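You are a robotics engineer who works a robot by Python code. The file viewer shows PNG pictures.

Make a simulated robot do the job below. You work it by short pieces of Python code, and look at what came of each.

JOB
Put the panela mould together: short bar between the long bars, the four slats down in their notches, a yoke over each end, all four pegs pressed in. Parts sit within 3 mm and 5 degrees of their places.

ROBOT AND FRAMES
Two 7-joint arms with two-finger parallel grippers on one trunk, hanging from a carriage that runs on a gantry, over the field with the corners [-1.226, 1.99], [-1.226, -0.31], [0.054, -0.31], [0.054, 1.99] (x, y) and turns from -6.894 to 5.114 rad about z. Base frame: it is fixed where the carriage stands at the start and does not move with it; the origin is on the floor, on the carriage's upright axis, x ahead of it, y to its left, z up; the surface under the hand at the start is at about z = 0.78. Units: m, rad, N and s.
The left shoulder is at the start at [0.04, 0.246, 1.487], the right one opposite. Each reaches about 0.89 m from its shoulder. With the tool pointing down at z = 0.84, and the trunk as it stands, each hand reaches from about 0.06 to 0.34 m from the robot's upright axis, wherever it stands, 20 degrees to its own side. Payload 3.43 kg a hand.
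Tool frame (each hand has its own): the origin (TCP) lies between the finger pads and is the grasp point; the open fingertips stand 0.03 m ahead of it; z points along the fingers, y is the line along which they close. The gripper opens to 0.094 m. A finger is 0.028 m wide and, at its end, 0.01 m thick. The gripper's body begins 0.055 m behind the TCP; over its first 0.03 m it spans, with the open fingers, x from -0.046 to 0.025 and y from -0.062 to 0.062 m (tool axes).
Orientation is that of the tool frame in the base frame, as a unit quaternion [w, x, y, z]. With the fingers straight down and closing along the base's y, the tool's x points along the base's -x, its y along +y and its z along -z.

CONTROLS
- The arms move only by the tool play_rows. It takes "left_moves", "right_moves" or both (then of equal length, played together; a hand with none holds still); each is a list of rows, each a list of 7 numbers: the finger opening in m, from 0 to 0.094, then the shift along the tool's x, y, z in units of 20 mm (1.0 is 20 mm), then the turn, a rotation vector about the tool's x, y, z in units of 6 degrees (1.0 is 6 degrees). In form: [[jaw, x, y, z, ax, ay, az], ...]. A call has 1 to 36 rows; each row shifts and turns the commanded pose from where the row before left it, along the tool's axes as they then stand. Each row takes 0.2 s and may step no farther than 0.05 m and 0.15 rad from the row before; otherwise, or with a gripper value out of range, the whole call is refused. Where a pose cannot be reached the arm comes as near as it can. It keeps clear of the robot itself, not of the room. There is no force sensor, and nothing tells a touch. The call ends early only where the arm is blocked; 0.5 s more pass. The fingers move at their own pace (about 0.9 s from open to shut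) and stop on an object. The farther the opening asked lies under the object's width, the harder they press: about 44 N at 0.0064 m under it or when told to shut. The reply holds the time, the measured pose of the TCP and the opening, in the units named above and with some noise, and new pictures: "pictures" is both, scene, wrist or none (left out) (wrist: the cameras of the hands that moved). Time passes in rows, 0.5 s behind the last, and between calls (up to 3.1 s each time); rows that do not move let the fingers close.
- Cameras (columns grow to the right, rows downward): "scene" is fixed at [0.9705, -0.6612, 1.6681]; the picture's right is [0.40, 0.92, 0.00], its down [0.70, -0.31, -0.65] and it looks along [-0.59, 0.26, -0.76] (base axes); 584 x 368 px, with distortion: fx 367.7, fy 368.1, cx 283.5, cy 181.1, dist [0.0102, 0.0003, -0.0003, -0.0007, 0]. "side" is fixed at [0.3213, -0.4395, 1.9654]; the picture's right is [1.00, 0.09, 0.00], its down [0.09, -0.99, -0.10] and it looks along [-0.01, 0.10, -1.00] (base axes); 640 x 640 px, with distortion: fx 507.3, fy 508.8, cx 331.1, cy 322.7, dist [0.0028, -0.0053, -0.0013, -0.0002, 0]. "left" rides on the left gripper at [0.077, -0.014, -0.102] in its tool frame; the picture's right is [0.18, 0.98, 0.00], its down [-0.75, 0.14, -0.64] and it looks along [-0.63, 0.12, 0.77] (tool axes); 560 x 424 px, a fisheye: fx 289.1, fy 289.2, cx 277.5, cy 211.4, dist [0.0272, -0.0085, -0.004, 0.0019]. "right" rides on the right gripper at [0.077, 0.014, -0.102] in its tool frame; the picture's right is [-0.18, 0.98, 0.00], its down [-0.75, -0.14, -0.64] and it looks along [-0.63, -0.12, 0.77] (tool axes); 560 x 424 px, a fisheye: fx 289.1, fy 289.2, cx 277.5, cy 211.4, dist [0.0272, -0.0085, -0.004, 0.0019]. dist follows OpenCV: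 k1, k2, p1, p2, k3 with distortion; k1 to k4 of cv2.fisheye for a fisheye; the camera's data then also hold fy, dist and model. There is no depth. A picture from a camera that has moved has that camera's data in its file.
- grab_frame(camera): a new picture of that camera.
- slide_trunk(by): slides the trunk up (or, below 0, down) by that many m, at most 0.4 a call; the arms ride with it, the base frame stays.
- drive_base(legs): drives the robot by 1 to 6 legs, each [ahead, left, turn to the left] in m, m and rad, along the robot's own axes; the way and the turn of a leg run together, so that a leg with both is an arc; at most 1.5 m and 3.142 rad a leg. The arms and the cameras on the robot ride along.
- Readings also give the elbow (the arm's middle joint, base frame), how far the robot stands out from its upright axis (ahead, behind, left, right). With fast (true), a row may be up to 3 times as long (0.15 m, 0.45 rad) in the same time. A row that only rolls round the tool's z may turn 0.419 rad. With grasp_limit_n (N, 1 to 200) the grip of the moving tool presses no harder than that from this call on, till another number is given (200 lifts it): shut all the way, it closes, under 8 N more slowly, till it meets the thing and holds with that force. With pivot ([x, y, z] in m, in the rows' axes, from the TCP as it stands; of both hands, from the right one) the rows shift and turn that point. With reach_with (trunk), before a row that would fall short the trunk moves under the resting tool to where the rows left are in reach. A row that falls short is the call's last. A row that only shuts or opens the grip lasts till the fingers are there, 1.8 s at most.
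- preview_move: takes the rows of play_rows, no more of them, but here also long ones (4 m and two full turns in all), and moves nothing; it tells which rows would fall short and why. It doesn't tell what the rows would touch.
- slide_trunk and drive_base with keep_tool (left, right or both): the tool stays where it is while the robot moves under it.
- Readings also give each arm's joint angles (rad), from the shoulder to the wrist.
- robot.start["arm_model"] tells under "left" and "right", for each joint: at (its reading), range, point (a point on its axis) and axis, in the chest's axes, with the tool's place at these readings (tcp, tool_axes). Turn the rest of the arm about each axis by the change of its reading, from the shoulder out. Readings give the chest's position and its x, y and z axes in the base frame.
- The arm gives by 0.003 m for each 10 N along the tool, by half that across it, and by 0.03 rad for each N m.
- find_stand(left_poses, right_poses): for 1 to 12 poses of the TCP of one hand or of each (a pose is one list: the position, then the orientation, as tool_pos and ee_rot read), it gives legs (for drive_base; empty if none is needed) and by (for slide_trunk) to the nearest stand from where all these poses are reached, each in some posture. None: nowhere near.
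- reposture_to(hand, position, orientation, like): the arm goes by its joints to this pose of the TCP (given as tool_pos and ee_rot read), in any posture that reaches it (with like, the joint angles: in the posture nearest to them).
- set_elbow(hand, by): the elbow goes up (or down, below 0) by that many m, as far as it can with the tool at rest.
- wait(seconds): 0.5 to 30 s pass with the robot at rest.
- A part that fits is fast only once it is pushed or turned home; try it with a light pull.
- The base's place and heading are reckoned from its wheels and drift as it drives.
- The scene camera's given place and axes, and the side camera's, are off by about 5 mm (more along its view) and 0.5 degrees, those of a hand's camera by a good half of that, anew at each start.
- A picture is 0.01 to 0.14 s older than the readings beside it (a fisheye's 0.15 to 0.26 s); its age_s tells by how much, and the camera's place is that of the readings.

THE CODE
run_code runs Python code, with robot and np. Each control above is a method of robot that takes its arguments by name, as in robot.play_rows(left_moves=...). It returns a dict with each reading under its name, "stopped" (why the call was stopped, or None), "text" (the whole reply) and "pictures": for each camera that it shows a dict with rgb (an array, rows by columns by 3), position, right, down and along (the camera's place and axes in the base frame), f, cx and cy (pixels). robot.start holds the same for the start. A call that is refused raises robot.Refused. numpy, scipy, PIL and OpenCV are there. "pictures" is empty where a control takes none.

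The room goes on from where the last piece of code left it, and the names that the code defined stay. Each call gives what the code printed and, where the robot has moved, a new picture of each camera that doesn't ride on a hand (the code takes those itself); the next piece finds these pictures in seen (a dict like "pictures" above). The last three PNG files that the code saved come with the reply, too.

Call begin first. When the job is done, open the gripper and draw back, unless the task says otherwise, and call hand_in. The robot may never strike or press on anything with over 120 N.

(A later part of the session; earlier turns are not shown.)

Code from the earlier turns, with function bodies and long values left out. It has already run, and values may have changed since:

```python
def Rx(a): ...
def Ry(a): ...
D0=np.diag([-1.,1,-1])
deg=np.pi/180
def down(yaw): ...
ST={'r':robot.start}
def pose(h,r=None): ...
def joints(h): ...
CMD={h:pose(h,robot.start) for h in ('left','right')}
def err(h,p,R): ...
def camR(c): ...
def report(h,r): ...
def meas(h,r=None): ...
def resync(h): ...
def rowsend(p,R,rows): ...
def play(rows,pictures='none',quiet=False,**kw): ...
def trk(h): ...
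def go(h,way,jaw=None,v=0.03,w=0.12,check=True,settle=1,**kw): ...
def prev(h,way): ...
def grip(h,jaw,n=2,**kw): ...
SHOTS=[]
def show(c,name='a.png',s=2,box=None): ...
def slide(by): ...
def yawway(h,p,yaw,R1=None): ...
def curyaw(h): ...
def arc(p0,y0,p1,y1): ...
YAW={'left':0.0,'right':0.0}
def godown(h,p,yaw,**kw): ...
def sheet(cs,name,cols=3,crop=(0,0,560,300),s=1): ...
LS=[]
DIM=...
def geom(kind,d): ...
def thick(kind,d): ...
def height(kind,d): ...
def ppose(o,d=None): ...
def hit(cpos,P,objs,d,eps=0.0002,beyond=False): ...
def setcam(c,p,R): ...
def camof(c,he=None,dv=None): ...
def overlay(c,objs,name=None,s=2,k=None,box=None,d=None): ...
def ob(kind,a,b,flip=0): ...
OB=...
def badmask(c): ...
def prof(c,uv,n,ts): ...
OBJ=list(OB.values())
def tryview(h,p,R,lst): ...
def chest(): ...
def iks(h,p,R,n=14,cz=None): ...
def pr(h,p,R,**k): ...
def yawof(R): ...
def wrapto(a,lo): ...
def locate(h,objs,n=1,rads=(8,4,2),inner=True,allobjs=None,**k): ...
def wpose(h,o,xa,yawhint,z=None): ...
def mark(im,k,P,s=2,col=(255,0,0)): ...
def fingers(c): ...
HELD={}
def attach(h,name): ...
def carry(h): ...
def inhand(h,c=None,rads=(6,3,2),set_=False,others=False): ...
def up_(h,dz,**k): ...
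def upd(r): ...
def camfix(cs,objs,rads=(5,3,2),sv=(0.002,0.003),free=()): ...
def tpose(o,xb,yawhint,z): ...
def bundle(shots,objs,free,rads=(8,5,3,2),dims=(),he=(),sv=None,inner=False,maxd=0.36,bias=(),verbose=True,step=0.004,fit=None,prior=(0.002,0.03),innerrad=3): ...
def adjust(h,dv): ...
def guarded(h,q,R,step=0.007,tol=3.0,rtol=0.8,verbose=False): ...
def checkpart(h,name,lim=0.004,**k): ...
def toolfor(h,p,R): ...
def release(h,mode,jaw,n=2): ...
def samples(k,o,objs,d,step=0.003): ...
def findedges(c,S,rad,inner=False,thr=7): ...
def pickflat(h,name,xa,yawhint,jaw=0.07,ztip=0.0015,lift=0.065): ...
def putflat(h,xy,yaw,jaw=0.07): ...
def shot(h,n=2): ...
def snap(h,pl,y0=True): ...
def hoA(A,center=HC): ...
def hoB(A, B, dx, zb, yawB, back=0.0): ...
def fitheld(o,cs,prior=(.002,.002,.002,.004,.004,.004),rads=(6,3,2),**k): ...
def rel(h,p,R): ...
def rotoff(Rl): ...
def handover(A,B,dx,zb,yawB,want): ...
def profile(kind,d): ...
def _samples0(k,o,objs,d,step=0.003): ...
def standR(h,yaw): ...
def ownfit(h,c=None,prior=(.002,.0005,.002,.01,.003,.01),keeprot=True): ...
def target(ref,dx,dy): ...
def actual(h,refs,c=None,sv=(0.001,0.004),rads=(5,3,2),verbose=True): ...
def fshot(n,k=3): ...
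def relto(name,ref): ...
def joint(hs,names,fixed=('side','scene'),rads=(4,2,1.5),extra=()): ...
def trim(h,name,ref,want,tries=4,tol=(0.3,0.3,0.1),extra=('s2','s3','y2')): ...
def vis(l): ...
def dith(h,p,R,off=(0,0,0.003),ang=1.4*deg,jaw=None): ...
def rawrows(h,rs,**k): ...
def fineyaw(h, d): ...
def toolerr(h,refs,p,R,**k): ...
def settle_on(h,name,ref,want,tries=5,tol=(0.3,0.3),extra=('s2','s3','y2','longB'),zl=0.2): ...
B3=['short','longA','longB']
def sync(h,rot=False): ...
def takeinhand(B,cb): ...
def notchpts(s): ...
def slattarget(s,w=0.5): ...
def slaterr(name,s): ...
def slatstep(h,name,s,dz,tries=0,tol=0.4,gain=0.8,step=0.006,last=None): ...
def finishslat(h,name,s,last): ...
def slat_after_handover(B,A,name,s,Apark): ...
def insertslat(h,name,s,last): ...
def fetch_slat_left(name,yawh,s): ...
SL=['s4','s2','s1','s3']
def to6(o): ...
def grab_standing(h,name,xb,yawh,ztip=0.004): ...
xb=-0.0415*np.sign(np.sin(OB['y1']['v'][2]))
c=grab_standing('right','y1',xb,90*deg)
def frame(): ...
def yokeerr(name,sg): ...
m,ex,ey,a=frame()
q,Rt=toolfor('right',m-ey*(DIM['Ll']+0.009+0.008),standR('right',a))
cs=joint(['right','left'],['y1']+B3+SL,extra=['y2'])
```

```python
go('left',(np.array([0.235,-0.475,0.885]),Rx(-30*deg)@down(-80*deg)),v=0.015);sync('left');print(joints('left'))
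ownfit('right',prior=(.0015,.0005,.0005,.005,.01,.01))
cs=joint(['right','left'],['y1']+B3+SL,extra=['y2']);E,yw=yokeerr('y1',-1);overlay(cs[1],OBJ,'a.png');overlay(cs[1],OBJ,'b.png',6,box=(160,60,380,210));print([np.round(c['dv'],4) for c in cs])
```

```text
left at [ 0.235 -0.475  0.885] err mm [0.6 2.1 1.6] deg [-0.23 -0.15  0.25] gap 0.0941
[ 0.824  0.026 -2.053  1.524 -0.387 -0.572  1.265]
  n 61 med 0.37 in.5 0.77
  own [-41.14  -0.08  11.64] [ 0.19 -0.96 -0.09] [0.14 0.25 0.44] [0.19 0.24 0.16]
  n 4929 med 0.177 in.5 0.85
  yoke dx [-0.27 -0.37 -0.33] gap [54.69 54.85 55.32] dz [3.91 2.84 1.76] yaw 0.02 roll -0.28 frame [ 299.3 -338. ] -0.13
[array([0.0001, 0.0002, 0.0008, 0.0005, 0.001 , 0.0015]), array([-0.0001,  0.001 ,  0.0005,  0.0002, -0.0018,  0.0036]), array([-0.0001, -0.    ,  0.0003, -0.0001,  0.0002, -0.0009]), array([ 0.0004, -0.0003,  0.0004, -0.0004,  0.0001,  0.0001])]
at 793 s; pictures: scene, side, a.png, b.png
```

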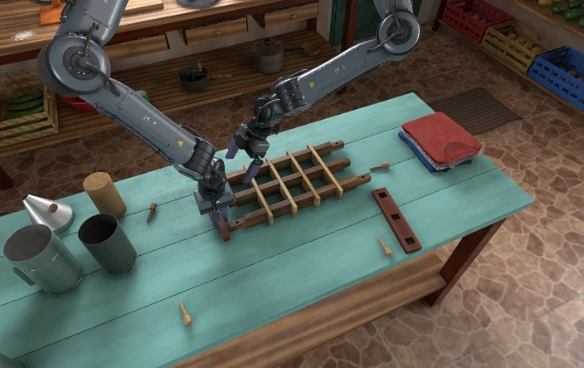

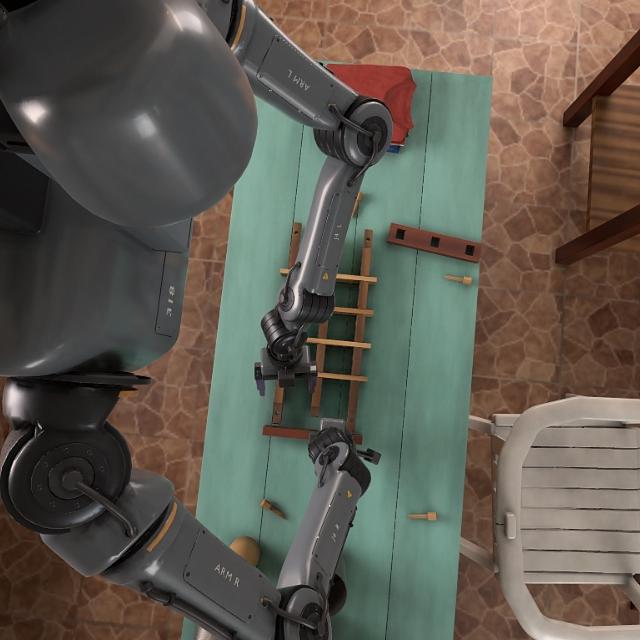

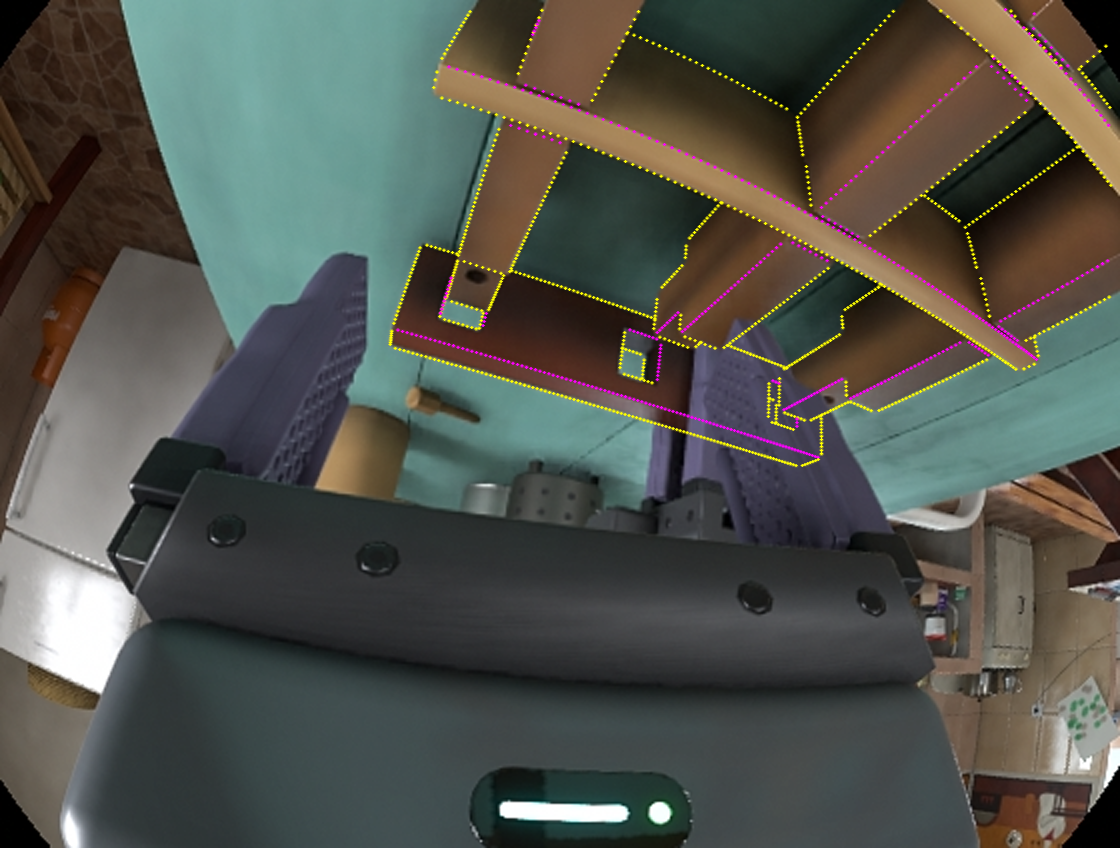

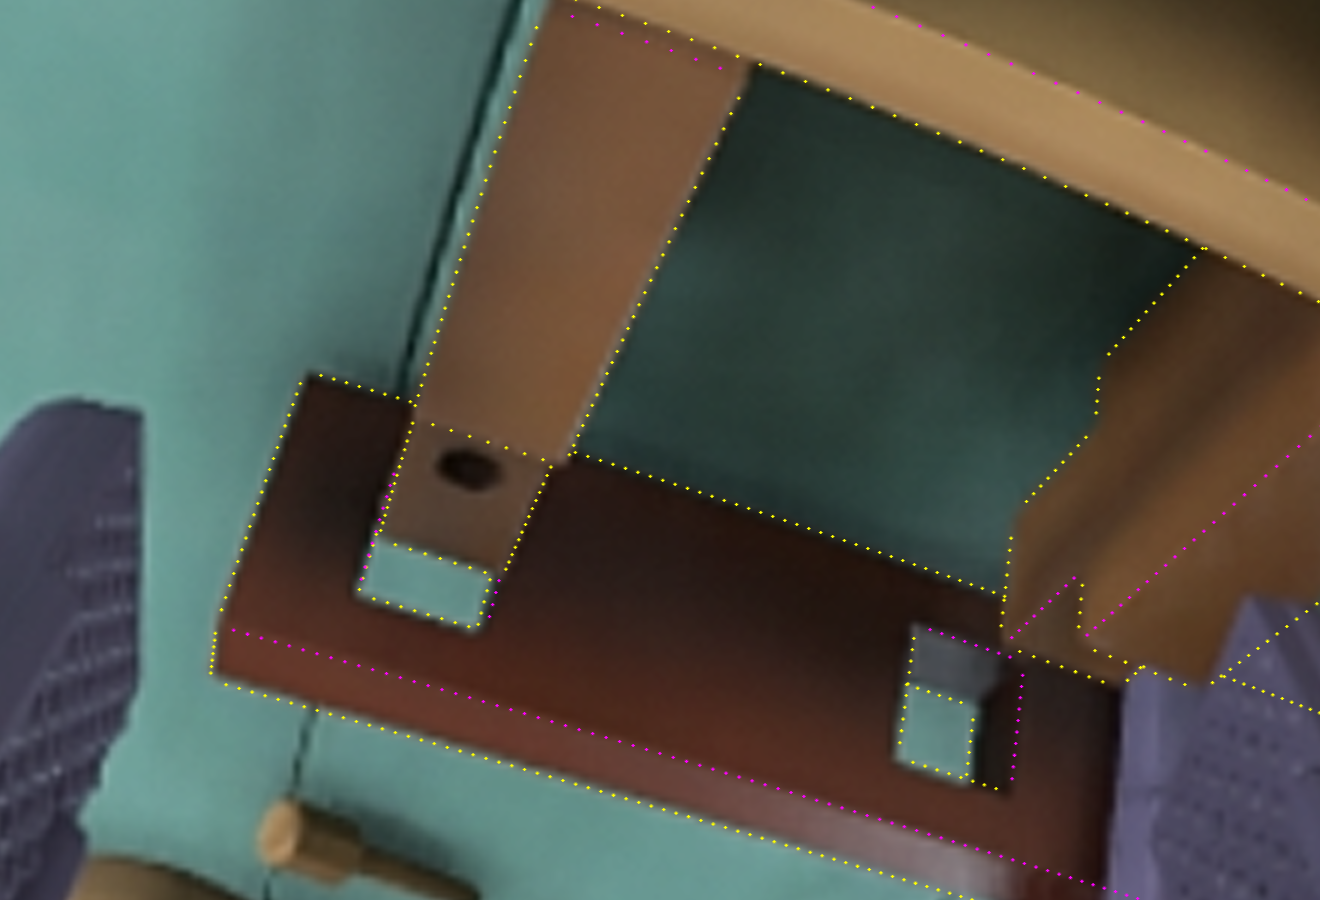

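```python
HELD['right']['R']=np.round(HELD['right']['R'])
for st in(-1,0,1):
    o=carry('right');o['v'][4]=st*0.6*deg;o['prior']=[.002,.002,.002,.01,.03,.01]
    bundle(cs,OBJ,[o],fit=[OB[k] for k in ['y1']+B3+SL],rads=(4,2,1.5),sv=(0.0008,0.003),inner=True,step=0.003);o.pop('prior');yokeerr('y1',-1);print(o['sd'])
a=[c for c in SHOTS if c['h']=='right'][-4:];print([c['cmd'][0] for c in a])
sheet(a,'a.png',2,crop=(190,15,290,85),s=7)
```

```text
n 4281 med 0.18 in.5 0.83
  yoke dx [-0.14 -0.23 -0.19] gap [54.84 54.95 55.36] dz [3.53 2.89 2.26] yaw 0.05 roll -0.37 frame [ 299.3 -338. ] -0.13
[0.0001 0.0002 0.0002 0.0039 0.0031 0.002 ]
  n 4281 med 0.181 in.5 0.83
  yoke dx [-0.14 -0.23 -0.19] gap [54.85 54.95 55.36] dz [3.54 2.9  2.26] yaw 0.06 roll -0.36 frame [ 299.3 -338. ] -0.13
[0.0001 0.0002 0.0002 0.0039 0.0032 0.002 ]
  n 4281 med 0.181 in.5 0.83
  yoke dx [-0.14 -0.24 -0.2 ] gap [54.85 54.95 55.36] dz [3.55 2.89 2.23] yaw 0.06 roll -0.36 frame [ 299.3 -338. ] -0.13
[0.0001 0.0002 0.0002 0.0039 0.0032 0.002 ]
[array([ 0.1089, -0.5203,  0.887 ]), array([ 0.3394, -0.5852,  0.8171]), array([ 0.3394, -0.5852,  0.8171]), array([ 0.3394, -0.5852,  0.8171])]
at 793 s; pictures: a.png
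```

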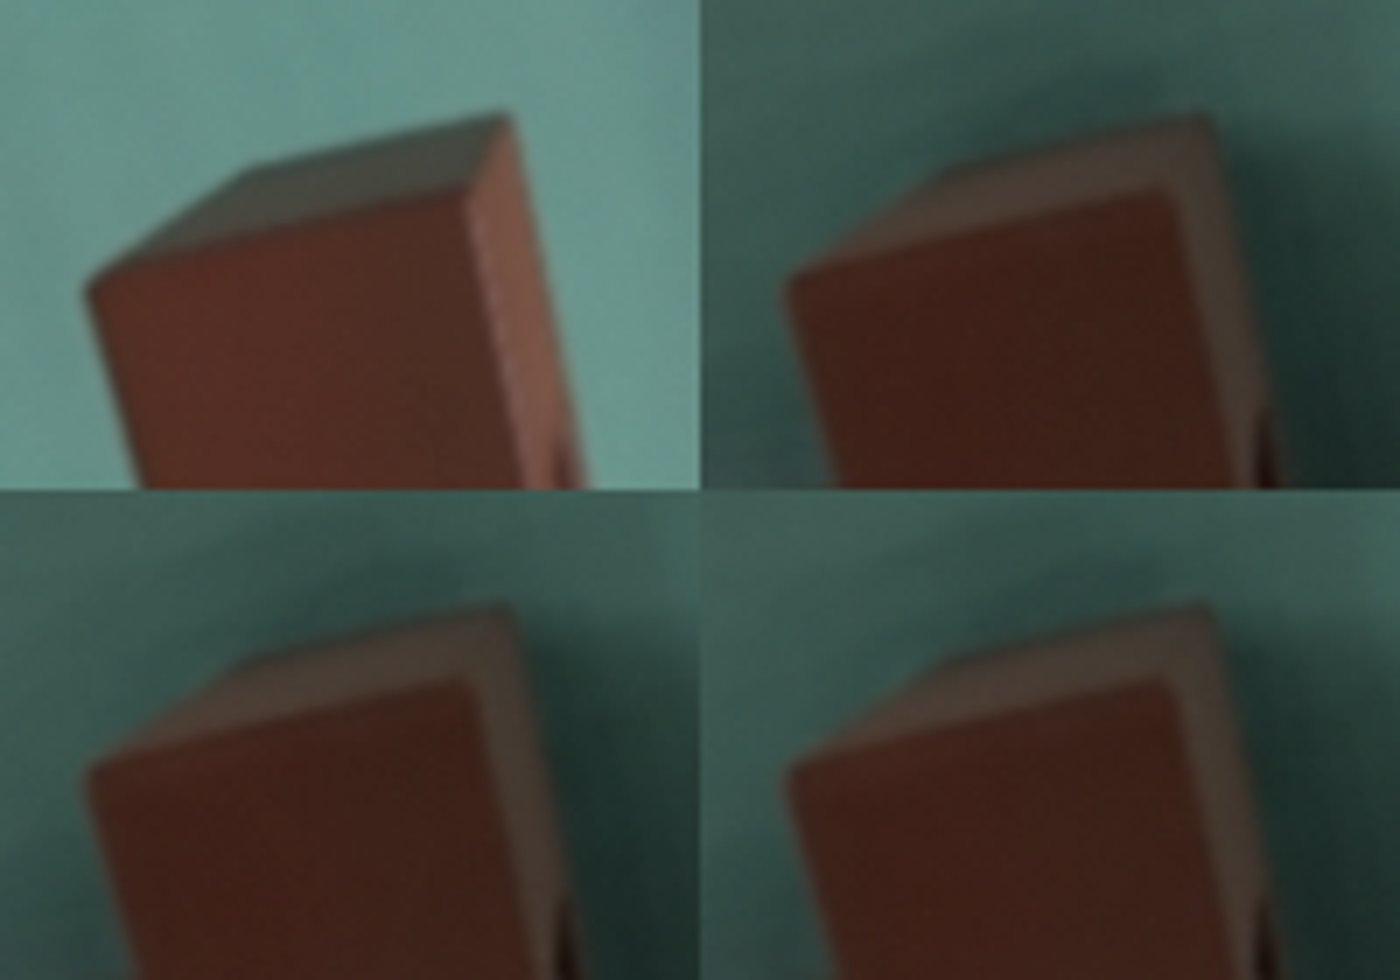

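```python
takeinhand('right',cs[0])
def yokelook(hs,name,sg):
    cs=joint(hs,[name]+B3+SL,extra=[k for k in YEX if k!=name],rads=(3,2,1.5));ST['cs']=cs;return yokeerr(name,sg)
YEX=['y2']
def yokemove(h,E,sg,gap=None,gx=0.7,dz=None,v=0.002,lead=False):
    m,ex,ey,a=frame();p,R=CMD[h];d=-gx*(E[:,0].max()+E[:,0].min())/2*1e-3*ex
    if gap is not None:d=d+sg*ey*(gap-E[:,1].mean())*1e-3
    if dz is not None:d[2]=dz*1e-3
    go(h,(p+d,R),v=v,quiet=True,check=False);print('  trk',np.round(trk(h),2))
sync('right')
E,yw=yokelook(['right','left'],'y1',-1)
yokemove('right',E,-1,gap=52.5,dz=-E[1,2]-0.7,v=0.004);E,yw=yokelook(['right','left'],'y1',-1)
yokemove('right',E,-1,gap=49.8,v=0.004);E,yw=yokelook(['right','left'],'y1',-1)
overlay(ST['cs'][1],OBJ,'b.png',6,box=(160,60,380,210))
```

```text
in hand [-40.86  -0.33  12.44] [ 0.33 -0.38  0.07]
  n 4936 med 0.174 in.5 0.85
  yoke dx [-0.08 -0.17 -0.15] gap [54.77 55.11 55.42] dz [3.56 2.95 2.33] yaw 0.05 roll -0.36 frame [ 299.5 -338.1] -0.11
  trk [-0.5  -0.18  0.79 -0.08  0.02  0.06]
  n 4919 med 0.176 in.5 0.85
  yoke dx [0.7  0.64 0.73] gap [52.43 52.71 52.94] dz [ 0.03 -0.32 -0.67] yaw 0.11 roll -0.32 frame [ 299.4 -338. ] -0.14
  trk [-0.47  0.36  0.18 -0.12 -0.11 -0.04]
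  n 4900 med 0.173 in.5 0.85
  yoke dx [ 0.04 -0.1  -0.02] gap [49.27 49.71 50.5 ] dz [ 0.01 -0.35 -0.71] yaw -0.05 roll -0.31 frame [ 299.4 -338. ] -0.13
at 796 s; pictures: scene, side, b.png
```

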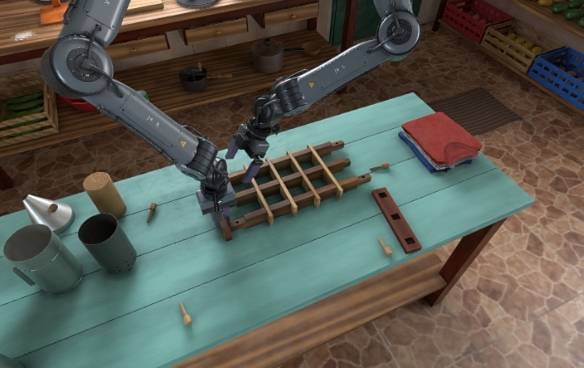

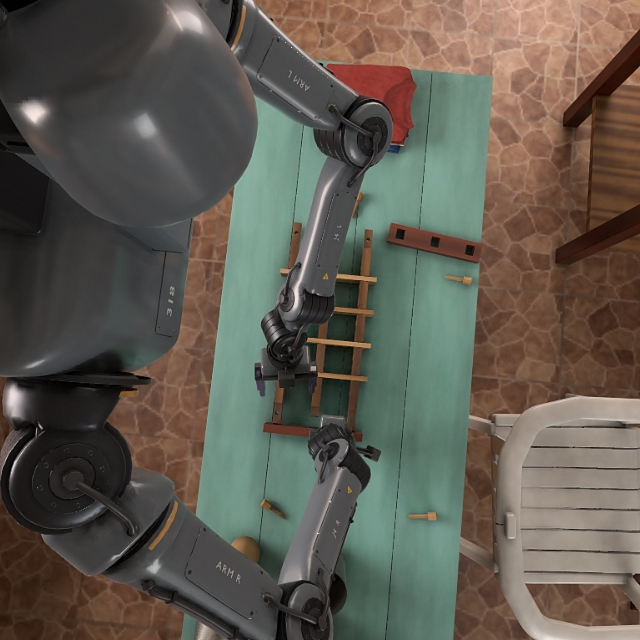

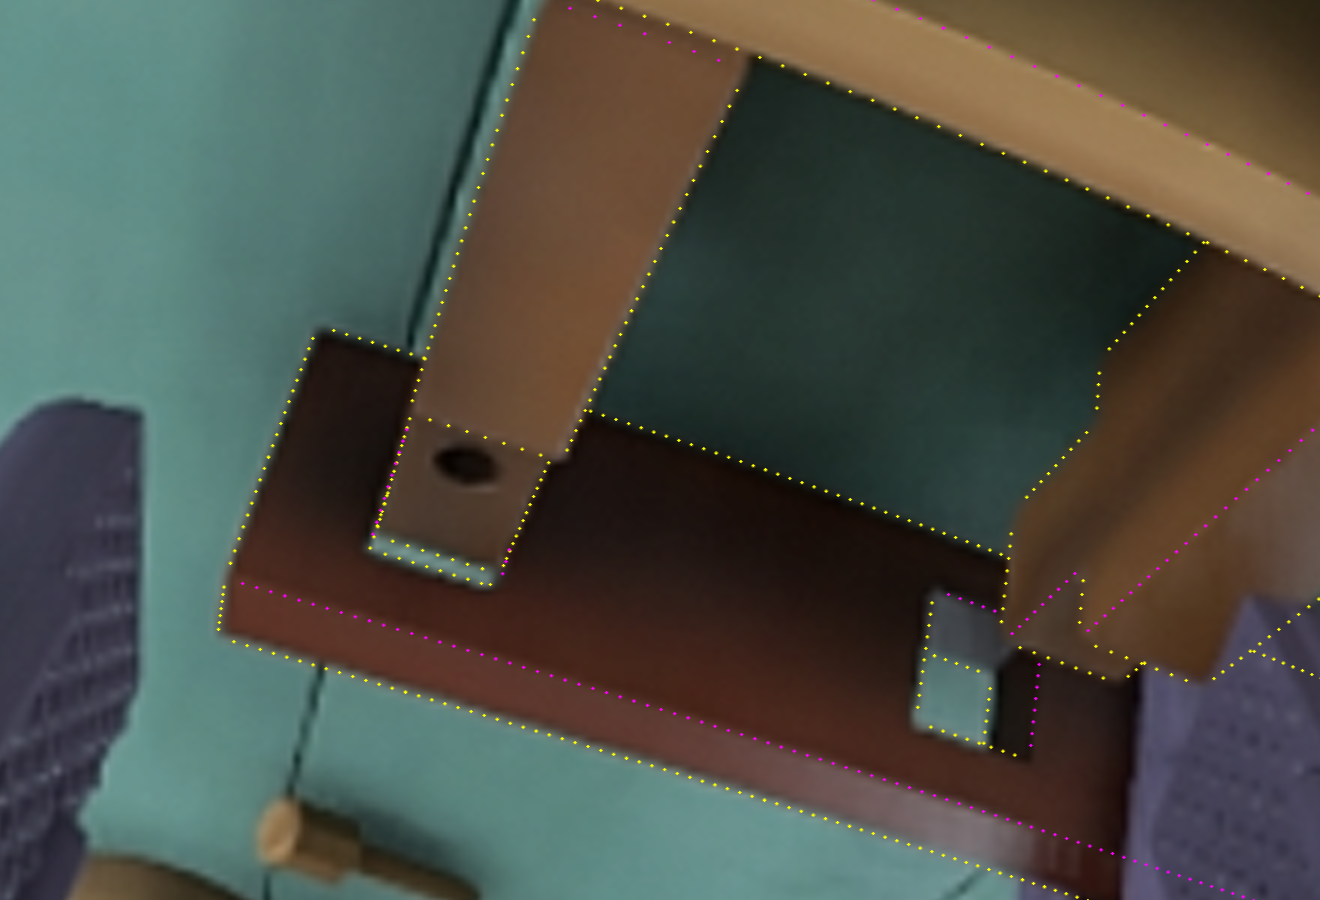

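```python
yokemove('right',E,-1,gap=44,v=0.003);E,yw=yokelook(['right','left'],'y1',-1)
overlay(ST['cs'][1],OBJ,'b.png',6,box=(160,60,380,210));overlay(ST['cs'][0],OBJ,'a.png')
```

```text
trk [ 0.62 -0.69  0.62 -0.12 -0.2  -0.04]
  n 4846 med 0.173 in.5 0.86
  yoke dx [ 0.04 -0.05  0.04] gap [43.59 43.89 44.47] dz [ 0.03 -0.28 -0.58] yaw 0.02 roll -0.27 frame [ 299.4 -337.9] -0.14
at 797 s; pictures: scene, side, b.png, a.png
```

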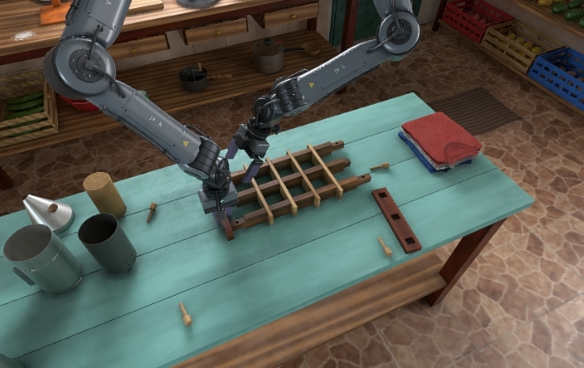

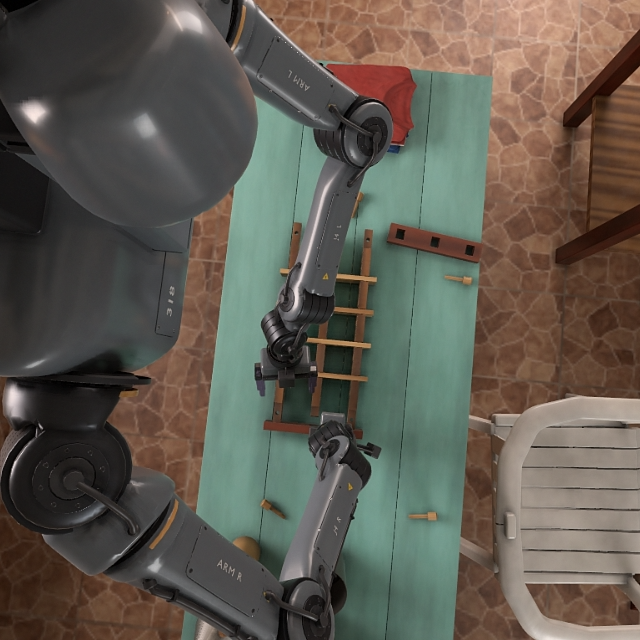

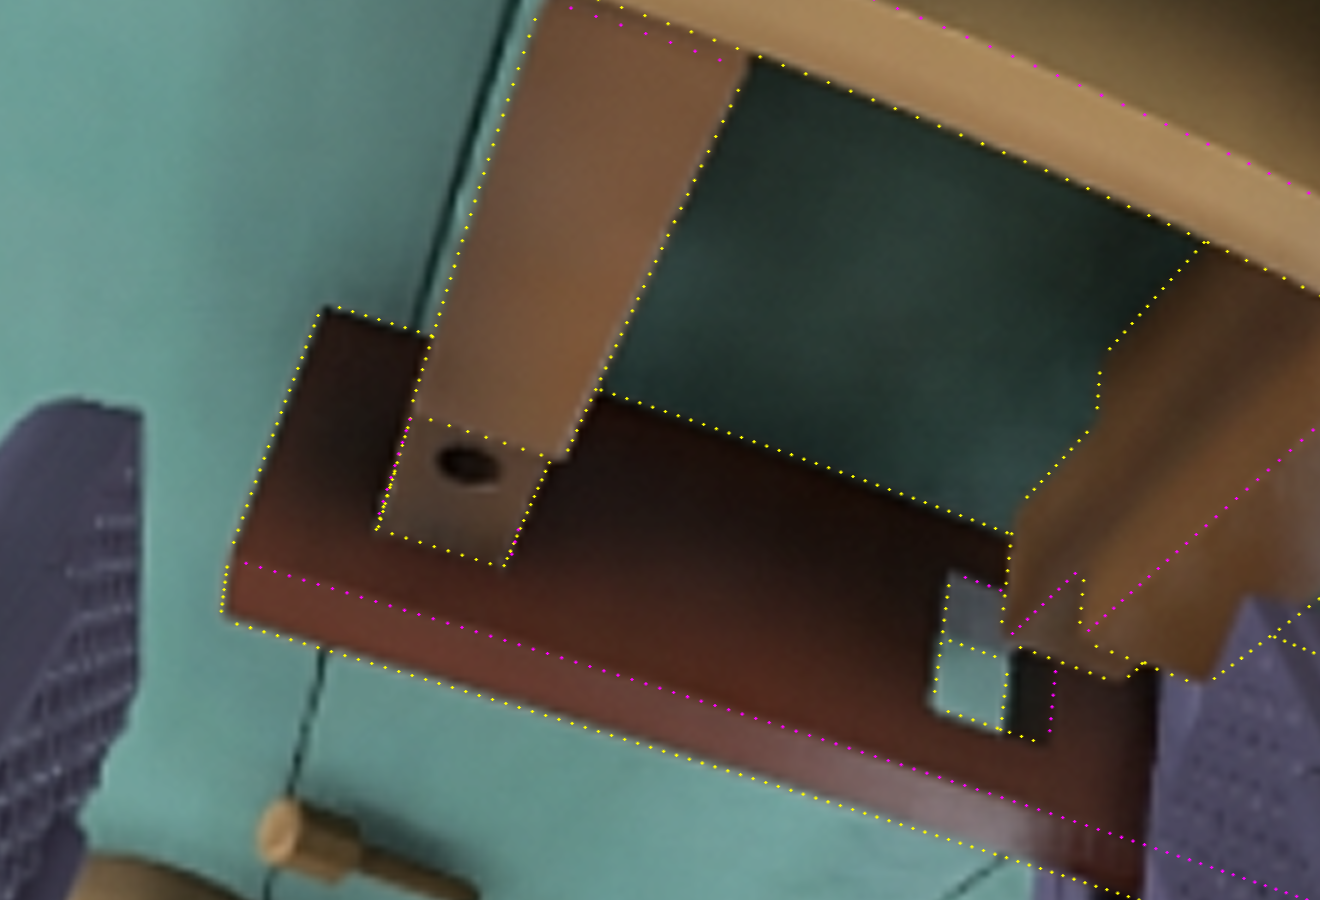

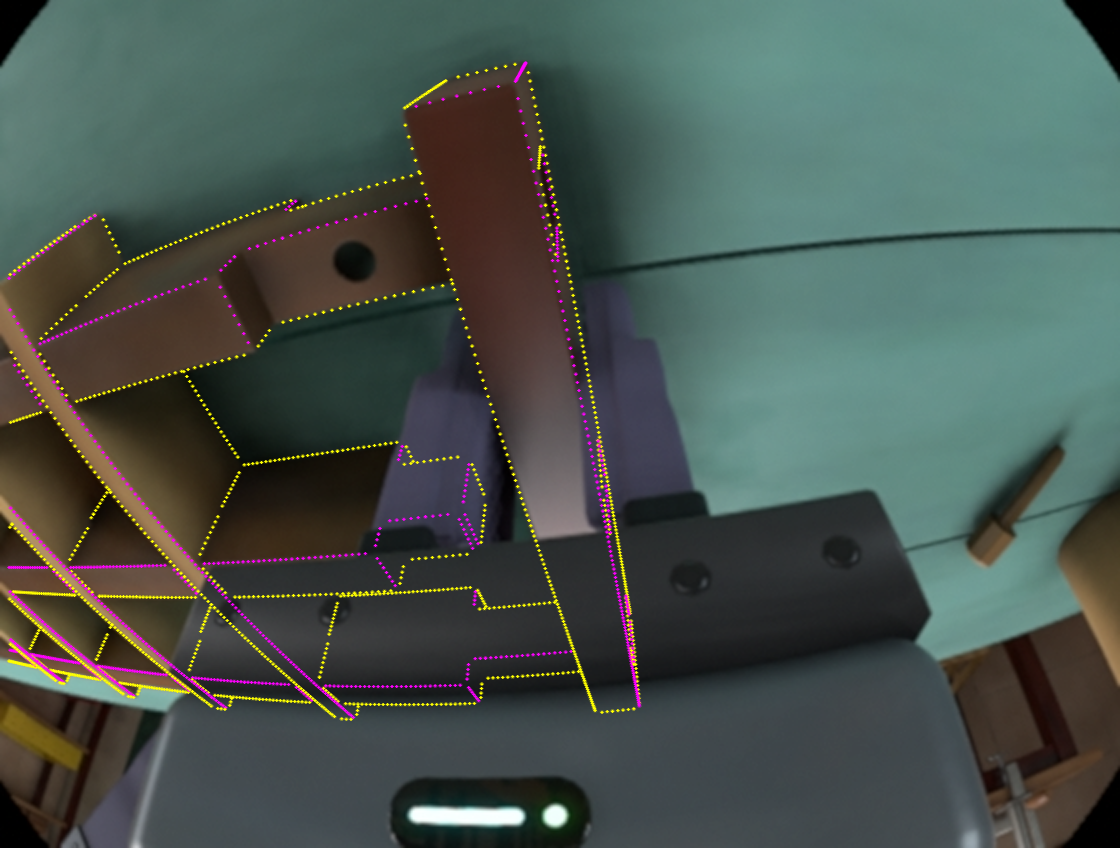

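```python
go('left',(np.array([0.215,-0.42,0.895]),CMD['left'][1]),v=0.015,quiet=True);sync('left')
for g in (35,26,20,10,2,-1.0):
    m0=frame()[0];yokemove('right',E,-1,gap=g,v=0.003,gx=0.5);E,yw=yokelook(['right','left'],'y1',-1)
    if np.linalg.norm(frame()[0]-m0)>0.002 or (g>0 and abs(E[:,1].mean()-g)>2):print('frame moved or yoke lagging');break
overlay(ST['cs'][1],OBJ,'b.png');overlay(ST['cs'][0],OBJ,'a.png')
```

```text
trk [ 1.07 -0.41  0.63 -0.14 -0.15 -0.01]
  n 5165 med 0.17 in.5 0.87
  yoke dx [0.67 0.57 0.58] gap [34.71 35.75 35.89] dz [-0.23 -0.47 -0.71] yaw 0.11 roll -0.22 frame [ 299.5 -338. ] -0.18
  trk [-0.22  0.34  0.56 -0.09 -0.14 -0.05]
  n 5149 med 0.177 in.5 0.85
  yoke dx [0.18 0.16 0.15] gap [25.07 25.99 25.98] dz [-0.3  -0.54 -0.77] yaw 0.22 roll -0.2 frame [ 299.5 -338. ] -0.18
  trk [ 1.3  -0.03  0.61 -0.11 -0.17 -0.03]
  n 5080 med 0.174 in.5 0.87
  yoke dx [0.45 0.29 0.27] gap [19.31 20.26 21.19] dz [-0.3  -0.54 -0.78] yaw 0.01 roll -0.13 frame [ 299.5 -337.9] -0.17
  trk [-0.41  0.87  0.54 -0.05 -0.11  0.  ]
  n 5057 med 0.168 in.5 0.86
  yoke dx [-0.59 -0.69 -0.64] gap [ 8.75  9.28 10.19] dz [-0.12 -0.29 -0.47] yaw 0.06 roll -0.18 frame [ 299.6 -338.2] -0.15
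  trk [ 0.28  1.04  0.54 -0.05 -0.11  0.03]
  n 5001 med 0.169 in.5 0.85
  yoke dx [0.36 0.14 0.28] gap [1.21 1.72 2.82] dz [ 0.1  -0.28 -0.66] yaw -0.0 roll -0.22 frame [ 299.5 -338.2] -0.17
  trk [-0.32 -0.08  0.71 -0.09 -0.09  0.2 ]
  n 5012 med 0.174 in.5 0.86
  yoke dx [-0.3  -0.57 -0.35] gap [-0.16 -0.37  0.43] dz [ 0.19 -0.22 -0.62] yaw 0.17 roll -0.19 frame [ 299.6 -338. ] -0.18
at 808 s; pictures: scene, side, b.png, a.png
```

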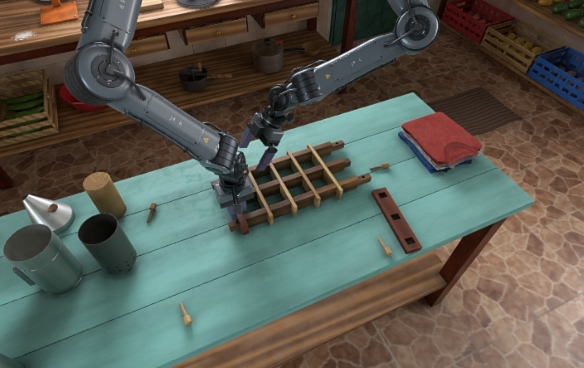

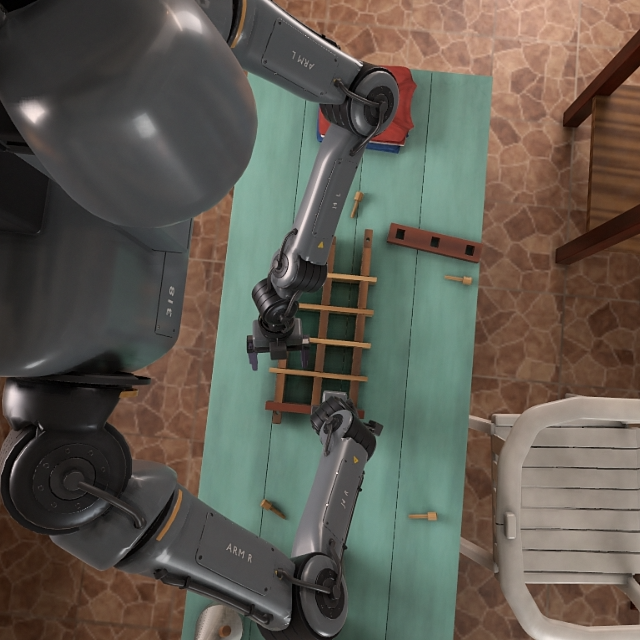

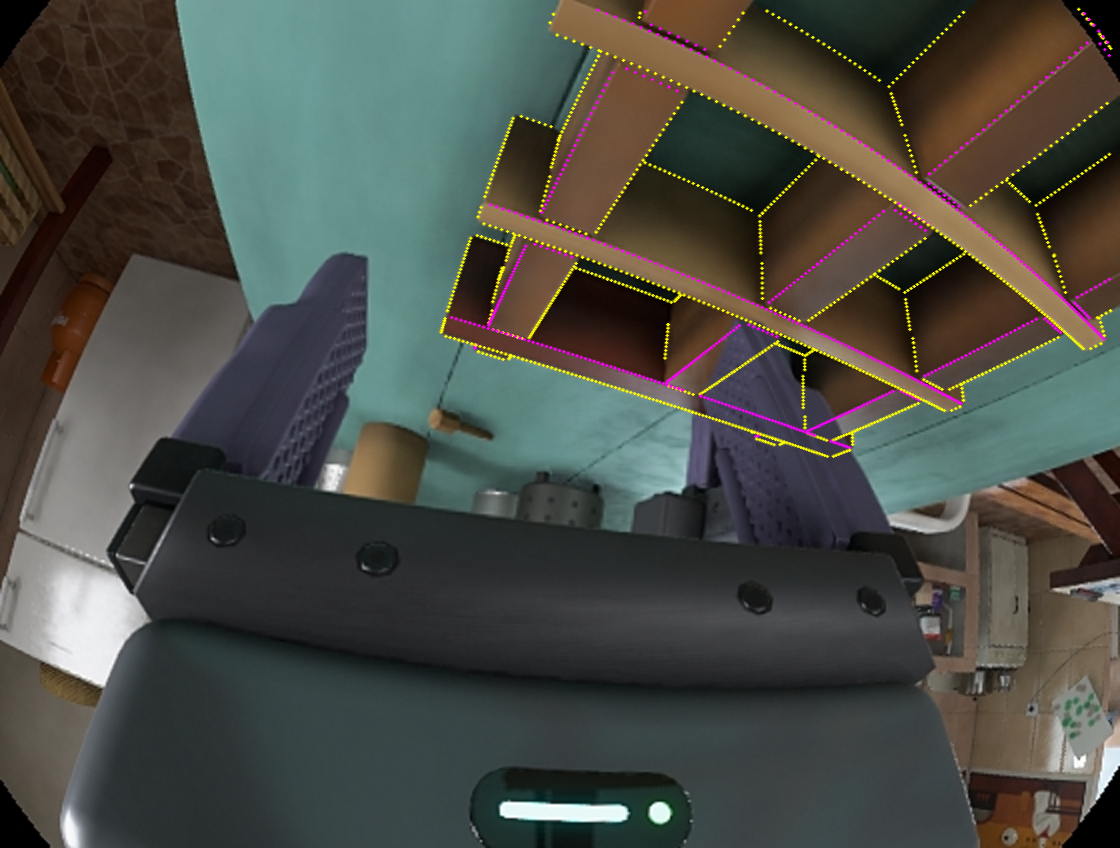

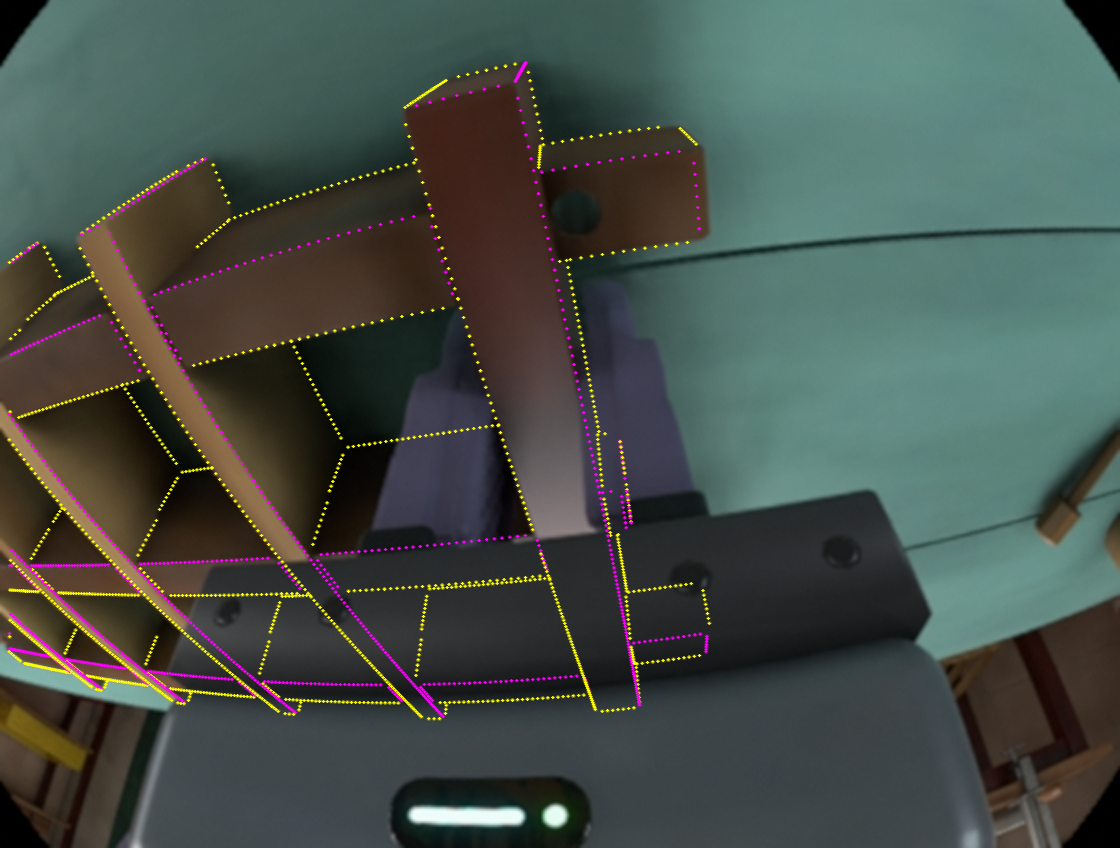

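```python
yokemove('right',E,-1,gap=-1.8,v=0.003,gx=0.5);E,yw=yokelook(['right','left'],'y1',-1)
p,R=ppose(OB['y1']);release('right','stand',0.036);OB['y1']['v']=np.array([p[0],p[1],np.arctan2(R[1,0],R[0,0])])
sync('right');guarded('right',CMD['right'][0]+[0,0,0.012],CMD['right'][1],step=0.012);up_('right',0.055,v=0.015,quiet=True);sync('right')
E,yw=yokelook(['right','left'],'y1',-1)
go('left',(np.array([0.25,-0.25,0.93]),down(-90*deg)),quiet=True);YAW['left']=-90*deg
up_('right',0.04,quiet=True);godown('right',(0.38,-0.56,0.97),np.pi,quiet=True)
print(OB['y2']['v'])
for xa in(-0.0415,0.0415):
  for yh in (0,-np.pi):
    q,a=wpose('left',OB['y2'],xa,yh);print(xa,q,a/deg);pr('left',q,down(a),n=5)
```

```text
trk [-0.12 -0.4   1.1  -0.07 -0.07  0.17]
  n 4845 med 0.186 in.5 0.83
  yoke dx [-0.26 -0.52 -0.46] gap [-0.2  -0.42 -0.62] dz [-0.31 -0.6  -0.9 ] yaw 0.22 roll -0.25 frame [ 299.7 -337. ] -0.1
right at [ 0.3402 -0.5279  0.8146] err mm [ 0.2  1.9 -0.1] deg [-0.08 -0.1   0.24] gap 0.0361
right guarded to [ 0.3404 -0.526   0.8265] err [ 0.12 -2.34  0.15 -0.12 -0.07  0.18]
  n 5399 med 0.178 in.5 0.84
  yoke dx [-0.14 -0.16 -0.04] gap [-0.27 -0.41 -0.83] dz [0. 0. 0.] yaw 0.13 roll -0.0 frame [ 299.6 -336.9] -0.11
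[ 0.5399 -0.119  -0.1359]
-0.0415 [ 0.4988 -0.1134  0.8118] -7.78480994938625
    left 0.63 [ 0.33  0.23 -0.46  1.   -0.78 -1.07  0.97] [0.22 0.   1.16]
    left 0.53 [ 0.22  0.13 -0.26  1.07 -0.51 -1.2   0.58] [ 0.19 -0.03  1.15]
    left 0.51 [ 0.58  0.36 -1.03  0.93 -0.96 -0.7   1.51] [0.28 0.04 1.21]
-0.0415 [ 0.4988 -0.1134  0.8118] -187.78480994938624
    left 0.51 [ 0.62  0.37 -1.12  0.93 -0.96 -0.64 -1.57] [0.29 0.04 1.21]
    left 0.13 [ 0.24 -0.27  0.16  1.01  0.72 -1.11  2.25] [ 0.19 -0.15  1.16]
0.0415 [ 0.581  -0.1247  0.8118] -7.78480994938625
    left 0.41 [ 0.64  0.07 -0.48  0.45 -0.58 -0.93  0.71] [ 0.31 -0.05  1.22]
    left 0.33 [ 0.49 -0.07 -0.1   0.62  0.03 -1.12 -0.04] [ 0.27 -0.09  1.19]
0.0415 [ 0.581  -0.1247  0.8118] -187.78480994938624
    left 0.30 [ 0.72  0.07 -0.64  0.34 -0.68 -0.8  -2.27] [ 0.33 -0.06  1.23]
    left 0.20 [ 0.96 -0.05 -2.36  0.27 -0.71  0.4  -0.94] [ 0.35 -0.1   1.26]
    left 0.17 [ 0.65 -0.23  0.35  0.4   0.63 -0.88  2.34] [ 0.31 -0.13  1.22]
at 816 s; pictures: scene, side
```

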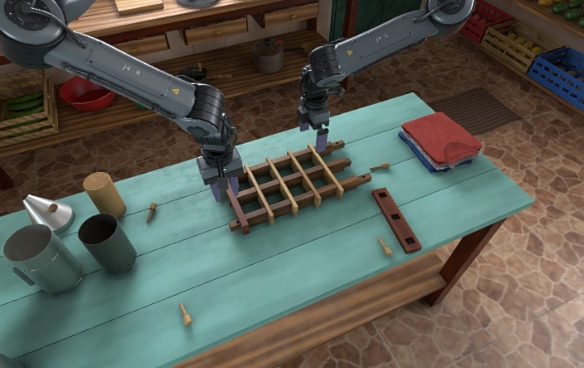

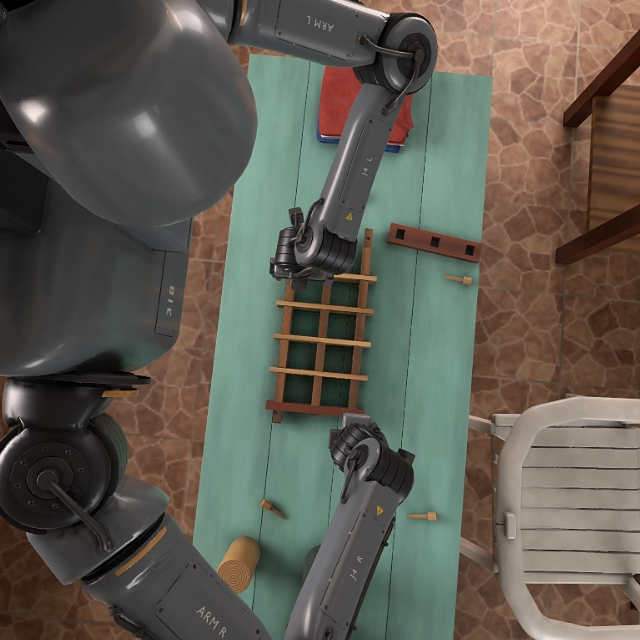

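```python
YEX=['y1']
q,a=wpose('left',OB['y2'],-0.0415,0);godown('left',(q[0],q[1],0.91),a,jaw=0.07,quiet=True);sync('left')
c,pl,Rl=pickflat('left','y2',-0.0415,0,ztip=0.002,lift=0.075);snap('left',[pl[0],0,(pl[2]+0.023)/2]);print(joints('left'))
godown('right',(0.40,-0.66,0.97),90*deg,quiet=True)
godown('left',(0.485,-0.22,0.89),-60*deg,v=0.02,quiet=True);godown('left',(0.48,-0.31,0.88),-90*deg,v=0.02,quiet=True);sync('left')
putflat('left',(0.48,-0.352),-90*deg,jaw=0.062);c=locate('left',[OB['y2']]);overlay(c,OBJ,'a.png')
up_('left',0.04,quiet=True);godown('left',(0.33,-0.08,0.96),0,jaw=0.05,quiet=True)
```

```text
n 269 med 0.57 in.5 0.4
   yoke [ 0.5395 -0.1193] -8.15 moved [-0.4 -0.3] -0.37 sd [0.11 0.12 1.87]
  n 198 med 0.755 in.5 0.35
   yoke [ 0.5394 -0.1196] -7.94 moved [-0.1 -0.4] 0.21 sd [0.1  0.12 1.75]
left guarded to [ 0.4983 -0.1139  0.8121] err [ 2.16 -0.13  0.87  0.08  0.01 -0.17]
  n 178 med 0.457 in.5 0.52
   yoke [ 0.5389 -0.1194] -7.77 moved [-0.5  0.2] 0.17 sd [0.1  0.11 1.63]
left at [ 0.4983 -0.1139  0.8121] err mm [1.9 0.7 0.6] deg [ 0.12 -0.07  0.28] gap 0.0443
left at [ 0.4983 -0.1139  0.8871] err mm [ 2.2 -0.5  0. ] deg [0.1  0.02 0.29] gap 0.0443
  n 133 med 0.144 in.5 0.81
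  in hand [-41.44  -0.21  23.32] d [-0.47 -0.38  0.32] drot [ 0.44 -0.63  0.3 ] sd [0.14 0.12 0.26] [0.5  0.22 0.09]
[ 1.047  0.501 -1.773  1.281 -0.998 -0.309  2.178]
left guarded to [ 0.48   -0.3106  0.8126] err [ 0.78 -2.04  0.03  0.01 -0.07  0.28]
left at [ 0.48   -0.3106  0.8126] err mm [ 0.6 -1.7 -1.7] deg [-0.02 -0.07  0.18] gap 0.0621
  n 263 med 0.191 in.5 0.95
   yoke [ 0.4801 -0.3531] -90.12 moved [ 0.1 -1.1] -0.12 sd [0.11 0.09 1.71]
at 848 s; pictures: scene, side, a.png
```

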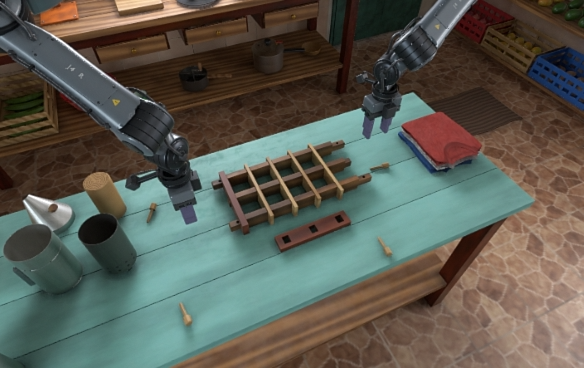

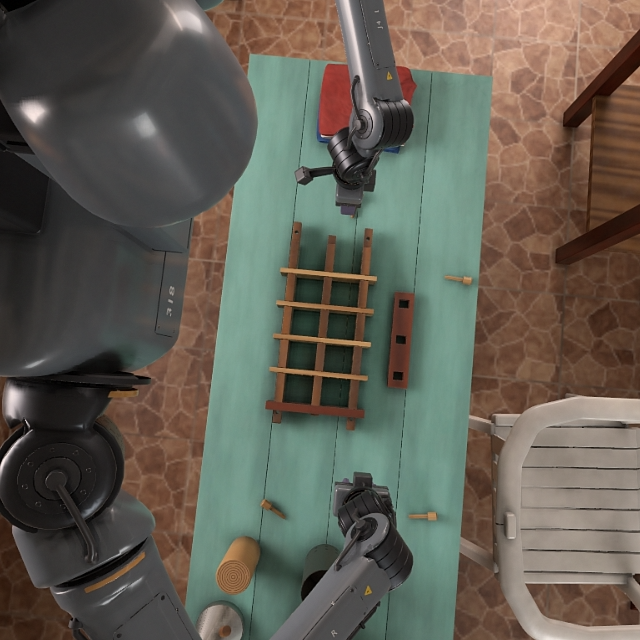

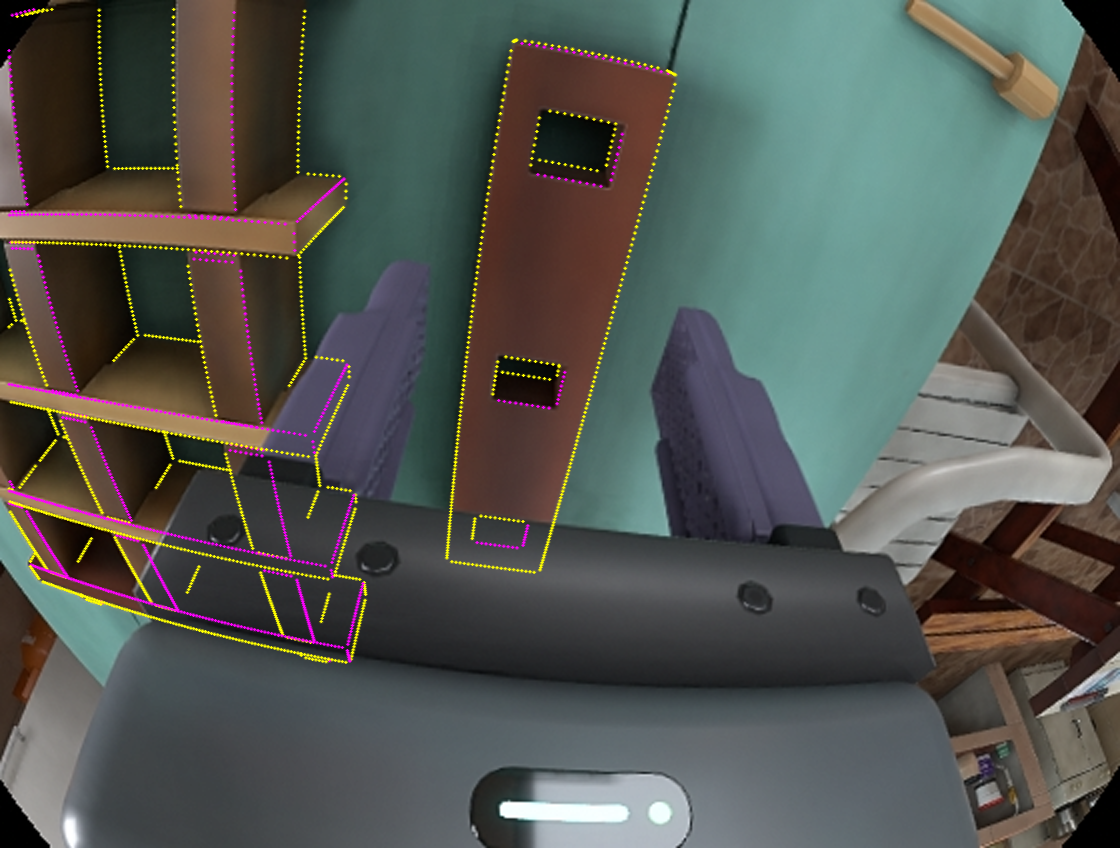

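```python
q,a=wpose('right',OB['y2'],0.0415,90*deg);godown('right',(q[0],q[1],0.91),a,jaw=0.066,quiet=True);sync('right')
c,pl,Rl=pickflat('right','y2',0.0415,90*deg,ztip=0.002,lift=0.08,jaw=0.066);snap('right',[pl[0],0,(pl[2]+0.023)/2])
q,tR,yw=hoA('right');print(q,yw/deg)
godown('right',(0.42,-0.42,0.94),yw,v=0.025,w=0.13,quiet=True);go('right',(q,tR),w=0.1,v=0.025);sync('right')
qb,Rb=hoB('right','left',-0.0415,0.0115,0,back=0.08);go('left',(qb,Rb));print(joints('left'));sync('left')
ca,cb,pl,Rl=handover('right','left',-0.0415,0.0115,0,(0.016,0.025));takeinhand('left',cb)
go('right',(np.array([0.36,-0.50,0.97]),down(np.pi)),quiet=True);YAW['right']=np.pi
go('left',(np.array([0.26,-0.15,0.92]),D0),w=0.08,quiet=True);YAW['left']=0;sync('left');print(joints('left'))
c=ownfit('left',prior=(.0015,.0005,.0004,.005,.003,.01))
m,ex,ey,a=frame();q,Rt=toolfor('left',m+ey*(DIM['Ll']+0.009+0.007),standR('left',a))
go('left',(q+[0,0,0.06],Rt),v=0.02,quiet=True);sync('left');print(joints('left'))
carry('left');c=shot('left');overlay(c,OBJ,'a.png');overlay(c,OBJ,'b.png',8,box=(225,5,385,125))
```

```text
n 305 med 0.164 in.5 0.91
   yoke [ 0.4791 -0.3544] -90.17 moved [-1.1 -1.3] -0.05 sd [0.09 0.11 1.28]
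  n 237 med 0.327 in.5 0.8
   yoke [ 0.4784 -0.354 ] -89.81 moved [-0.6  0.4] 0.36 sd [0.11 0.12 1.63]
right guarded to [ 0.4786 -0.3955  0.8121] err [1.17 2.   1.21 0.23 0.05 0.  ]
  n 190 med 0.172 in.5 0.91
   yoke [ 0.4789 -0.3551] -89.91 moved [ 0.5 -1.1] -0.11 sd [0.11 0.1  1.59]
right at [ 0.4786 -0.3955  0.8121] err mm [2.3 1.  1.6] deg [ 0.2  -0.   -0.05] gap 0.0441
right at [ 0.4786 -0.3955  0.8921] err mm [2.5 0.8 3.1] deg [ 0.14 -0.01 -0.01] gap 0.0441
  n 134 med 0.336 in.5 0.75
  in hand [-40.67  -0.49  23.45] d [-0.22  0.01  0.45] drot [ 1.65 -0.21  0.1 ] sd [0.14 0.22 0.3 ] [0.3  0.5  0.11]
[ 0.4007 -0.3214  0.9564] 180.0
right at [ 0.4007 -0.3214  0.9564] err mm [2.2 1.  1. ] deg [0.1  0.04 0.17] gap 0.0441
left at [ 0.3207 -0.2393  1.0057] err mm [ 1.4  0.2 -2.3] deg [0.02 0.04 0.38] gap 0.05
[ 0.757  0.948 -1.639  2.063 -0.443 -0.169  2.222]
  n 143 med 0.35 in.5 0.62
standoff [-43.05   0.4   56.73] [-0.16  0.22  0.12]
left guarded to [ 0.3207 -0.2956  0.9489] err [-0.86 -0.85  0.89  0.11  0.03  0.37]
  n 109 med 0.475 in.5 0.52
in place [-42.66   0.7   10.56] [0.05 0.29 0.01]
left at [ 0.3207 -0.2956  0.9489] err mm [-0.9 -0.8  0.8] deg [0.16 0.14 0.44] gap 0.022
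A err [ 1.45 -1.5   0.81  0.04  0.07  0.21]
  n 394 med 0.32 in.5 0.66
held by left [-42.23  -0.6    9.91] [-0.79  0.52 -0.02] sd [0.5  0.38 0.56] [0.26 0.17 0.17] [ 0.0003  0.0005  0.0004  0.001   0.0012 -0.0027] [-0.0002 -0.0006 -0.0005 -0.0004 -0.0011  0.0017]
  in hand [-42.46  -0.57   9.2 ] [-0.81  0.64  0.  ]
[ 0.817  0.698 -1.794  2.023 -1.103 -0.819  2.765]
  n 83 med 0.152 in.5 0.92
  own [-42.46  -0.57   9.2 ] [-1.02  0.74  0.03] [0.1  0.25 0.34] [0.17 0.13 0.17]
[ 0.764  0.86  -1.881  1.925 -0.724 -0.766  2.367]
at 886 s; pictures: scene, side, a.png, b.png
```

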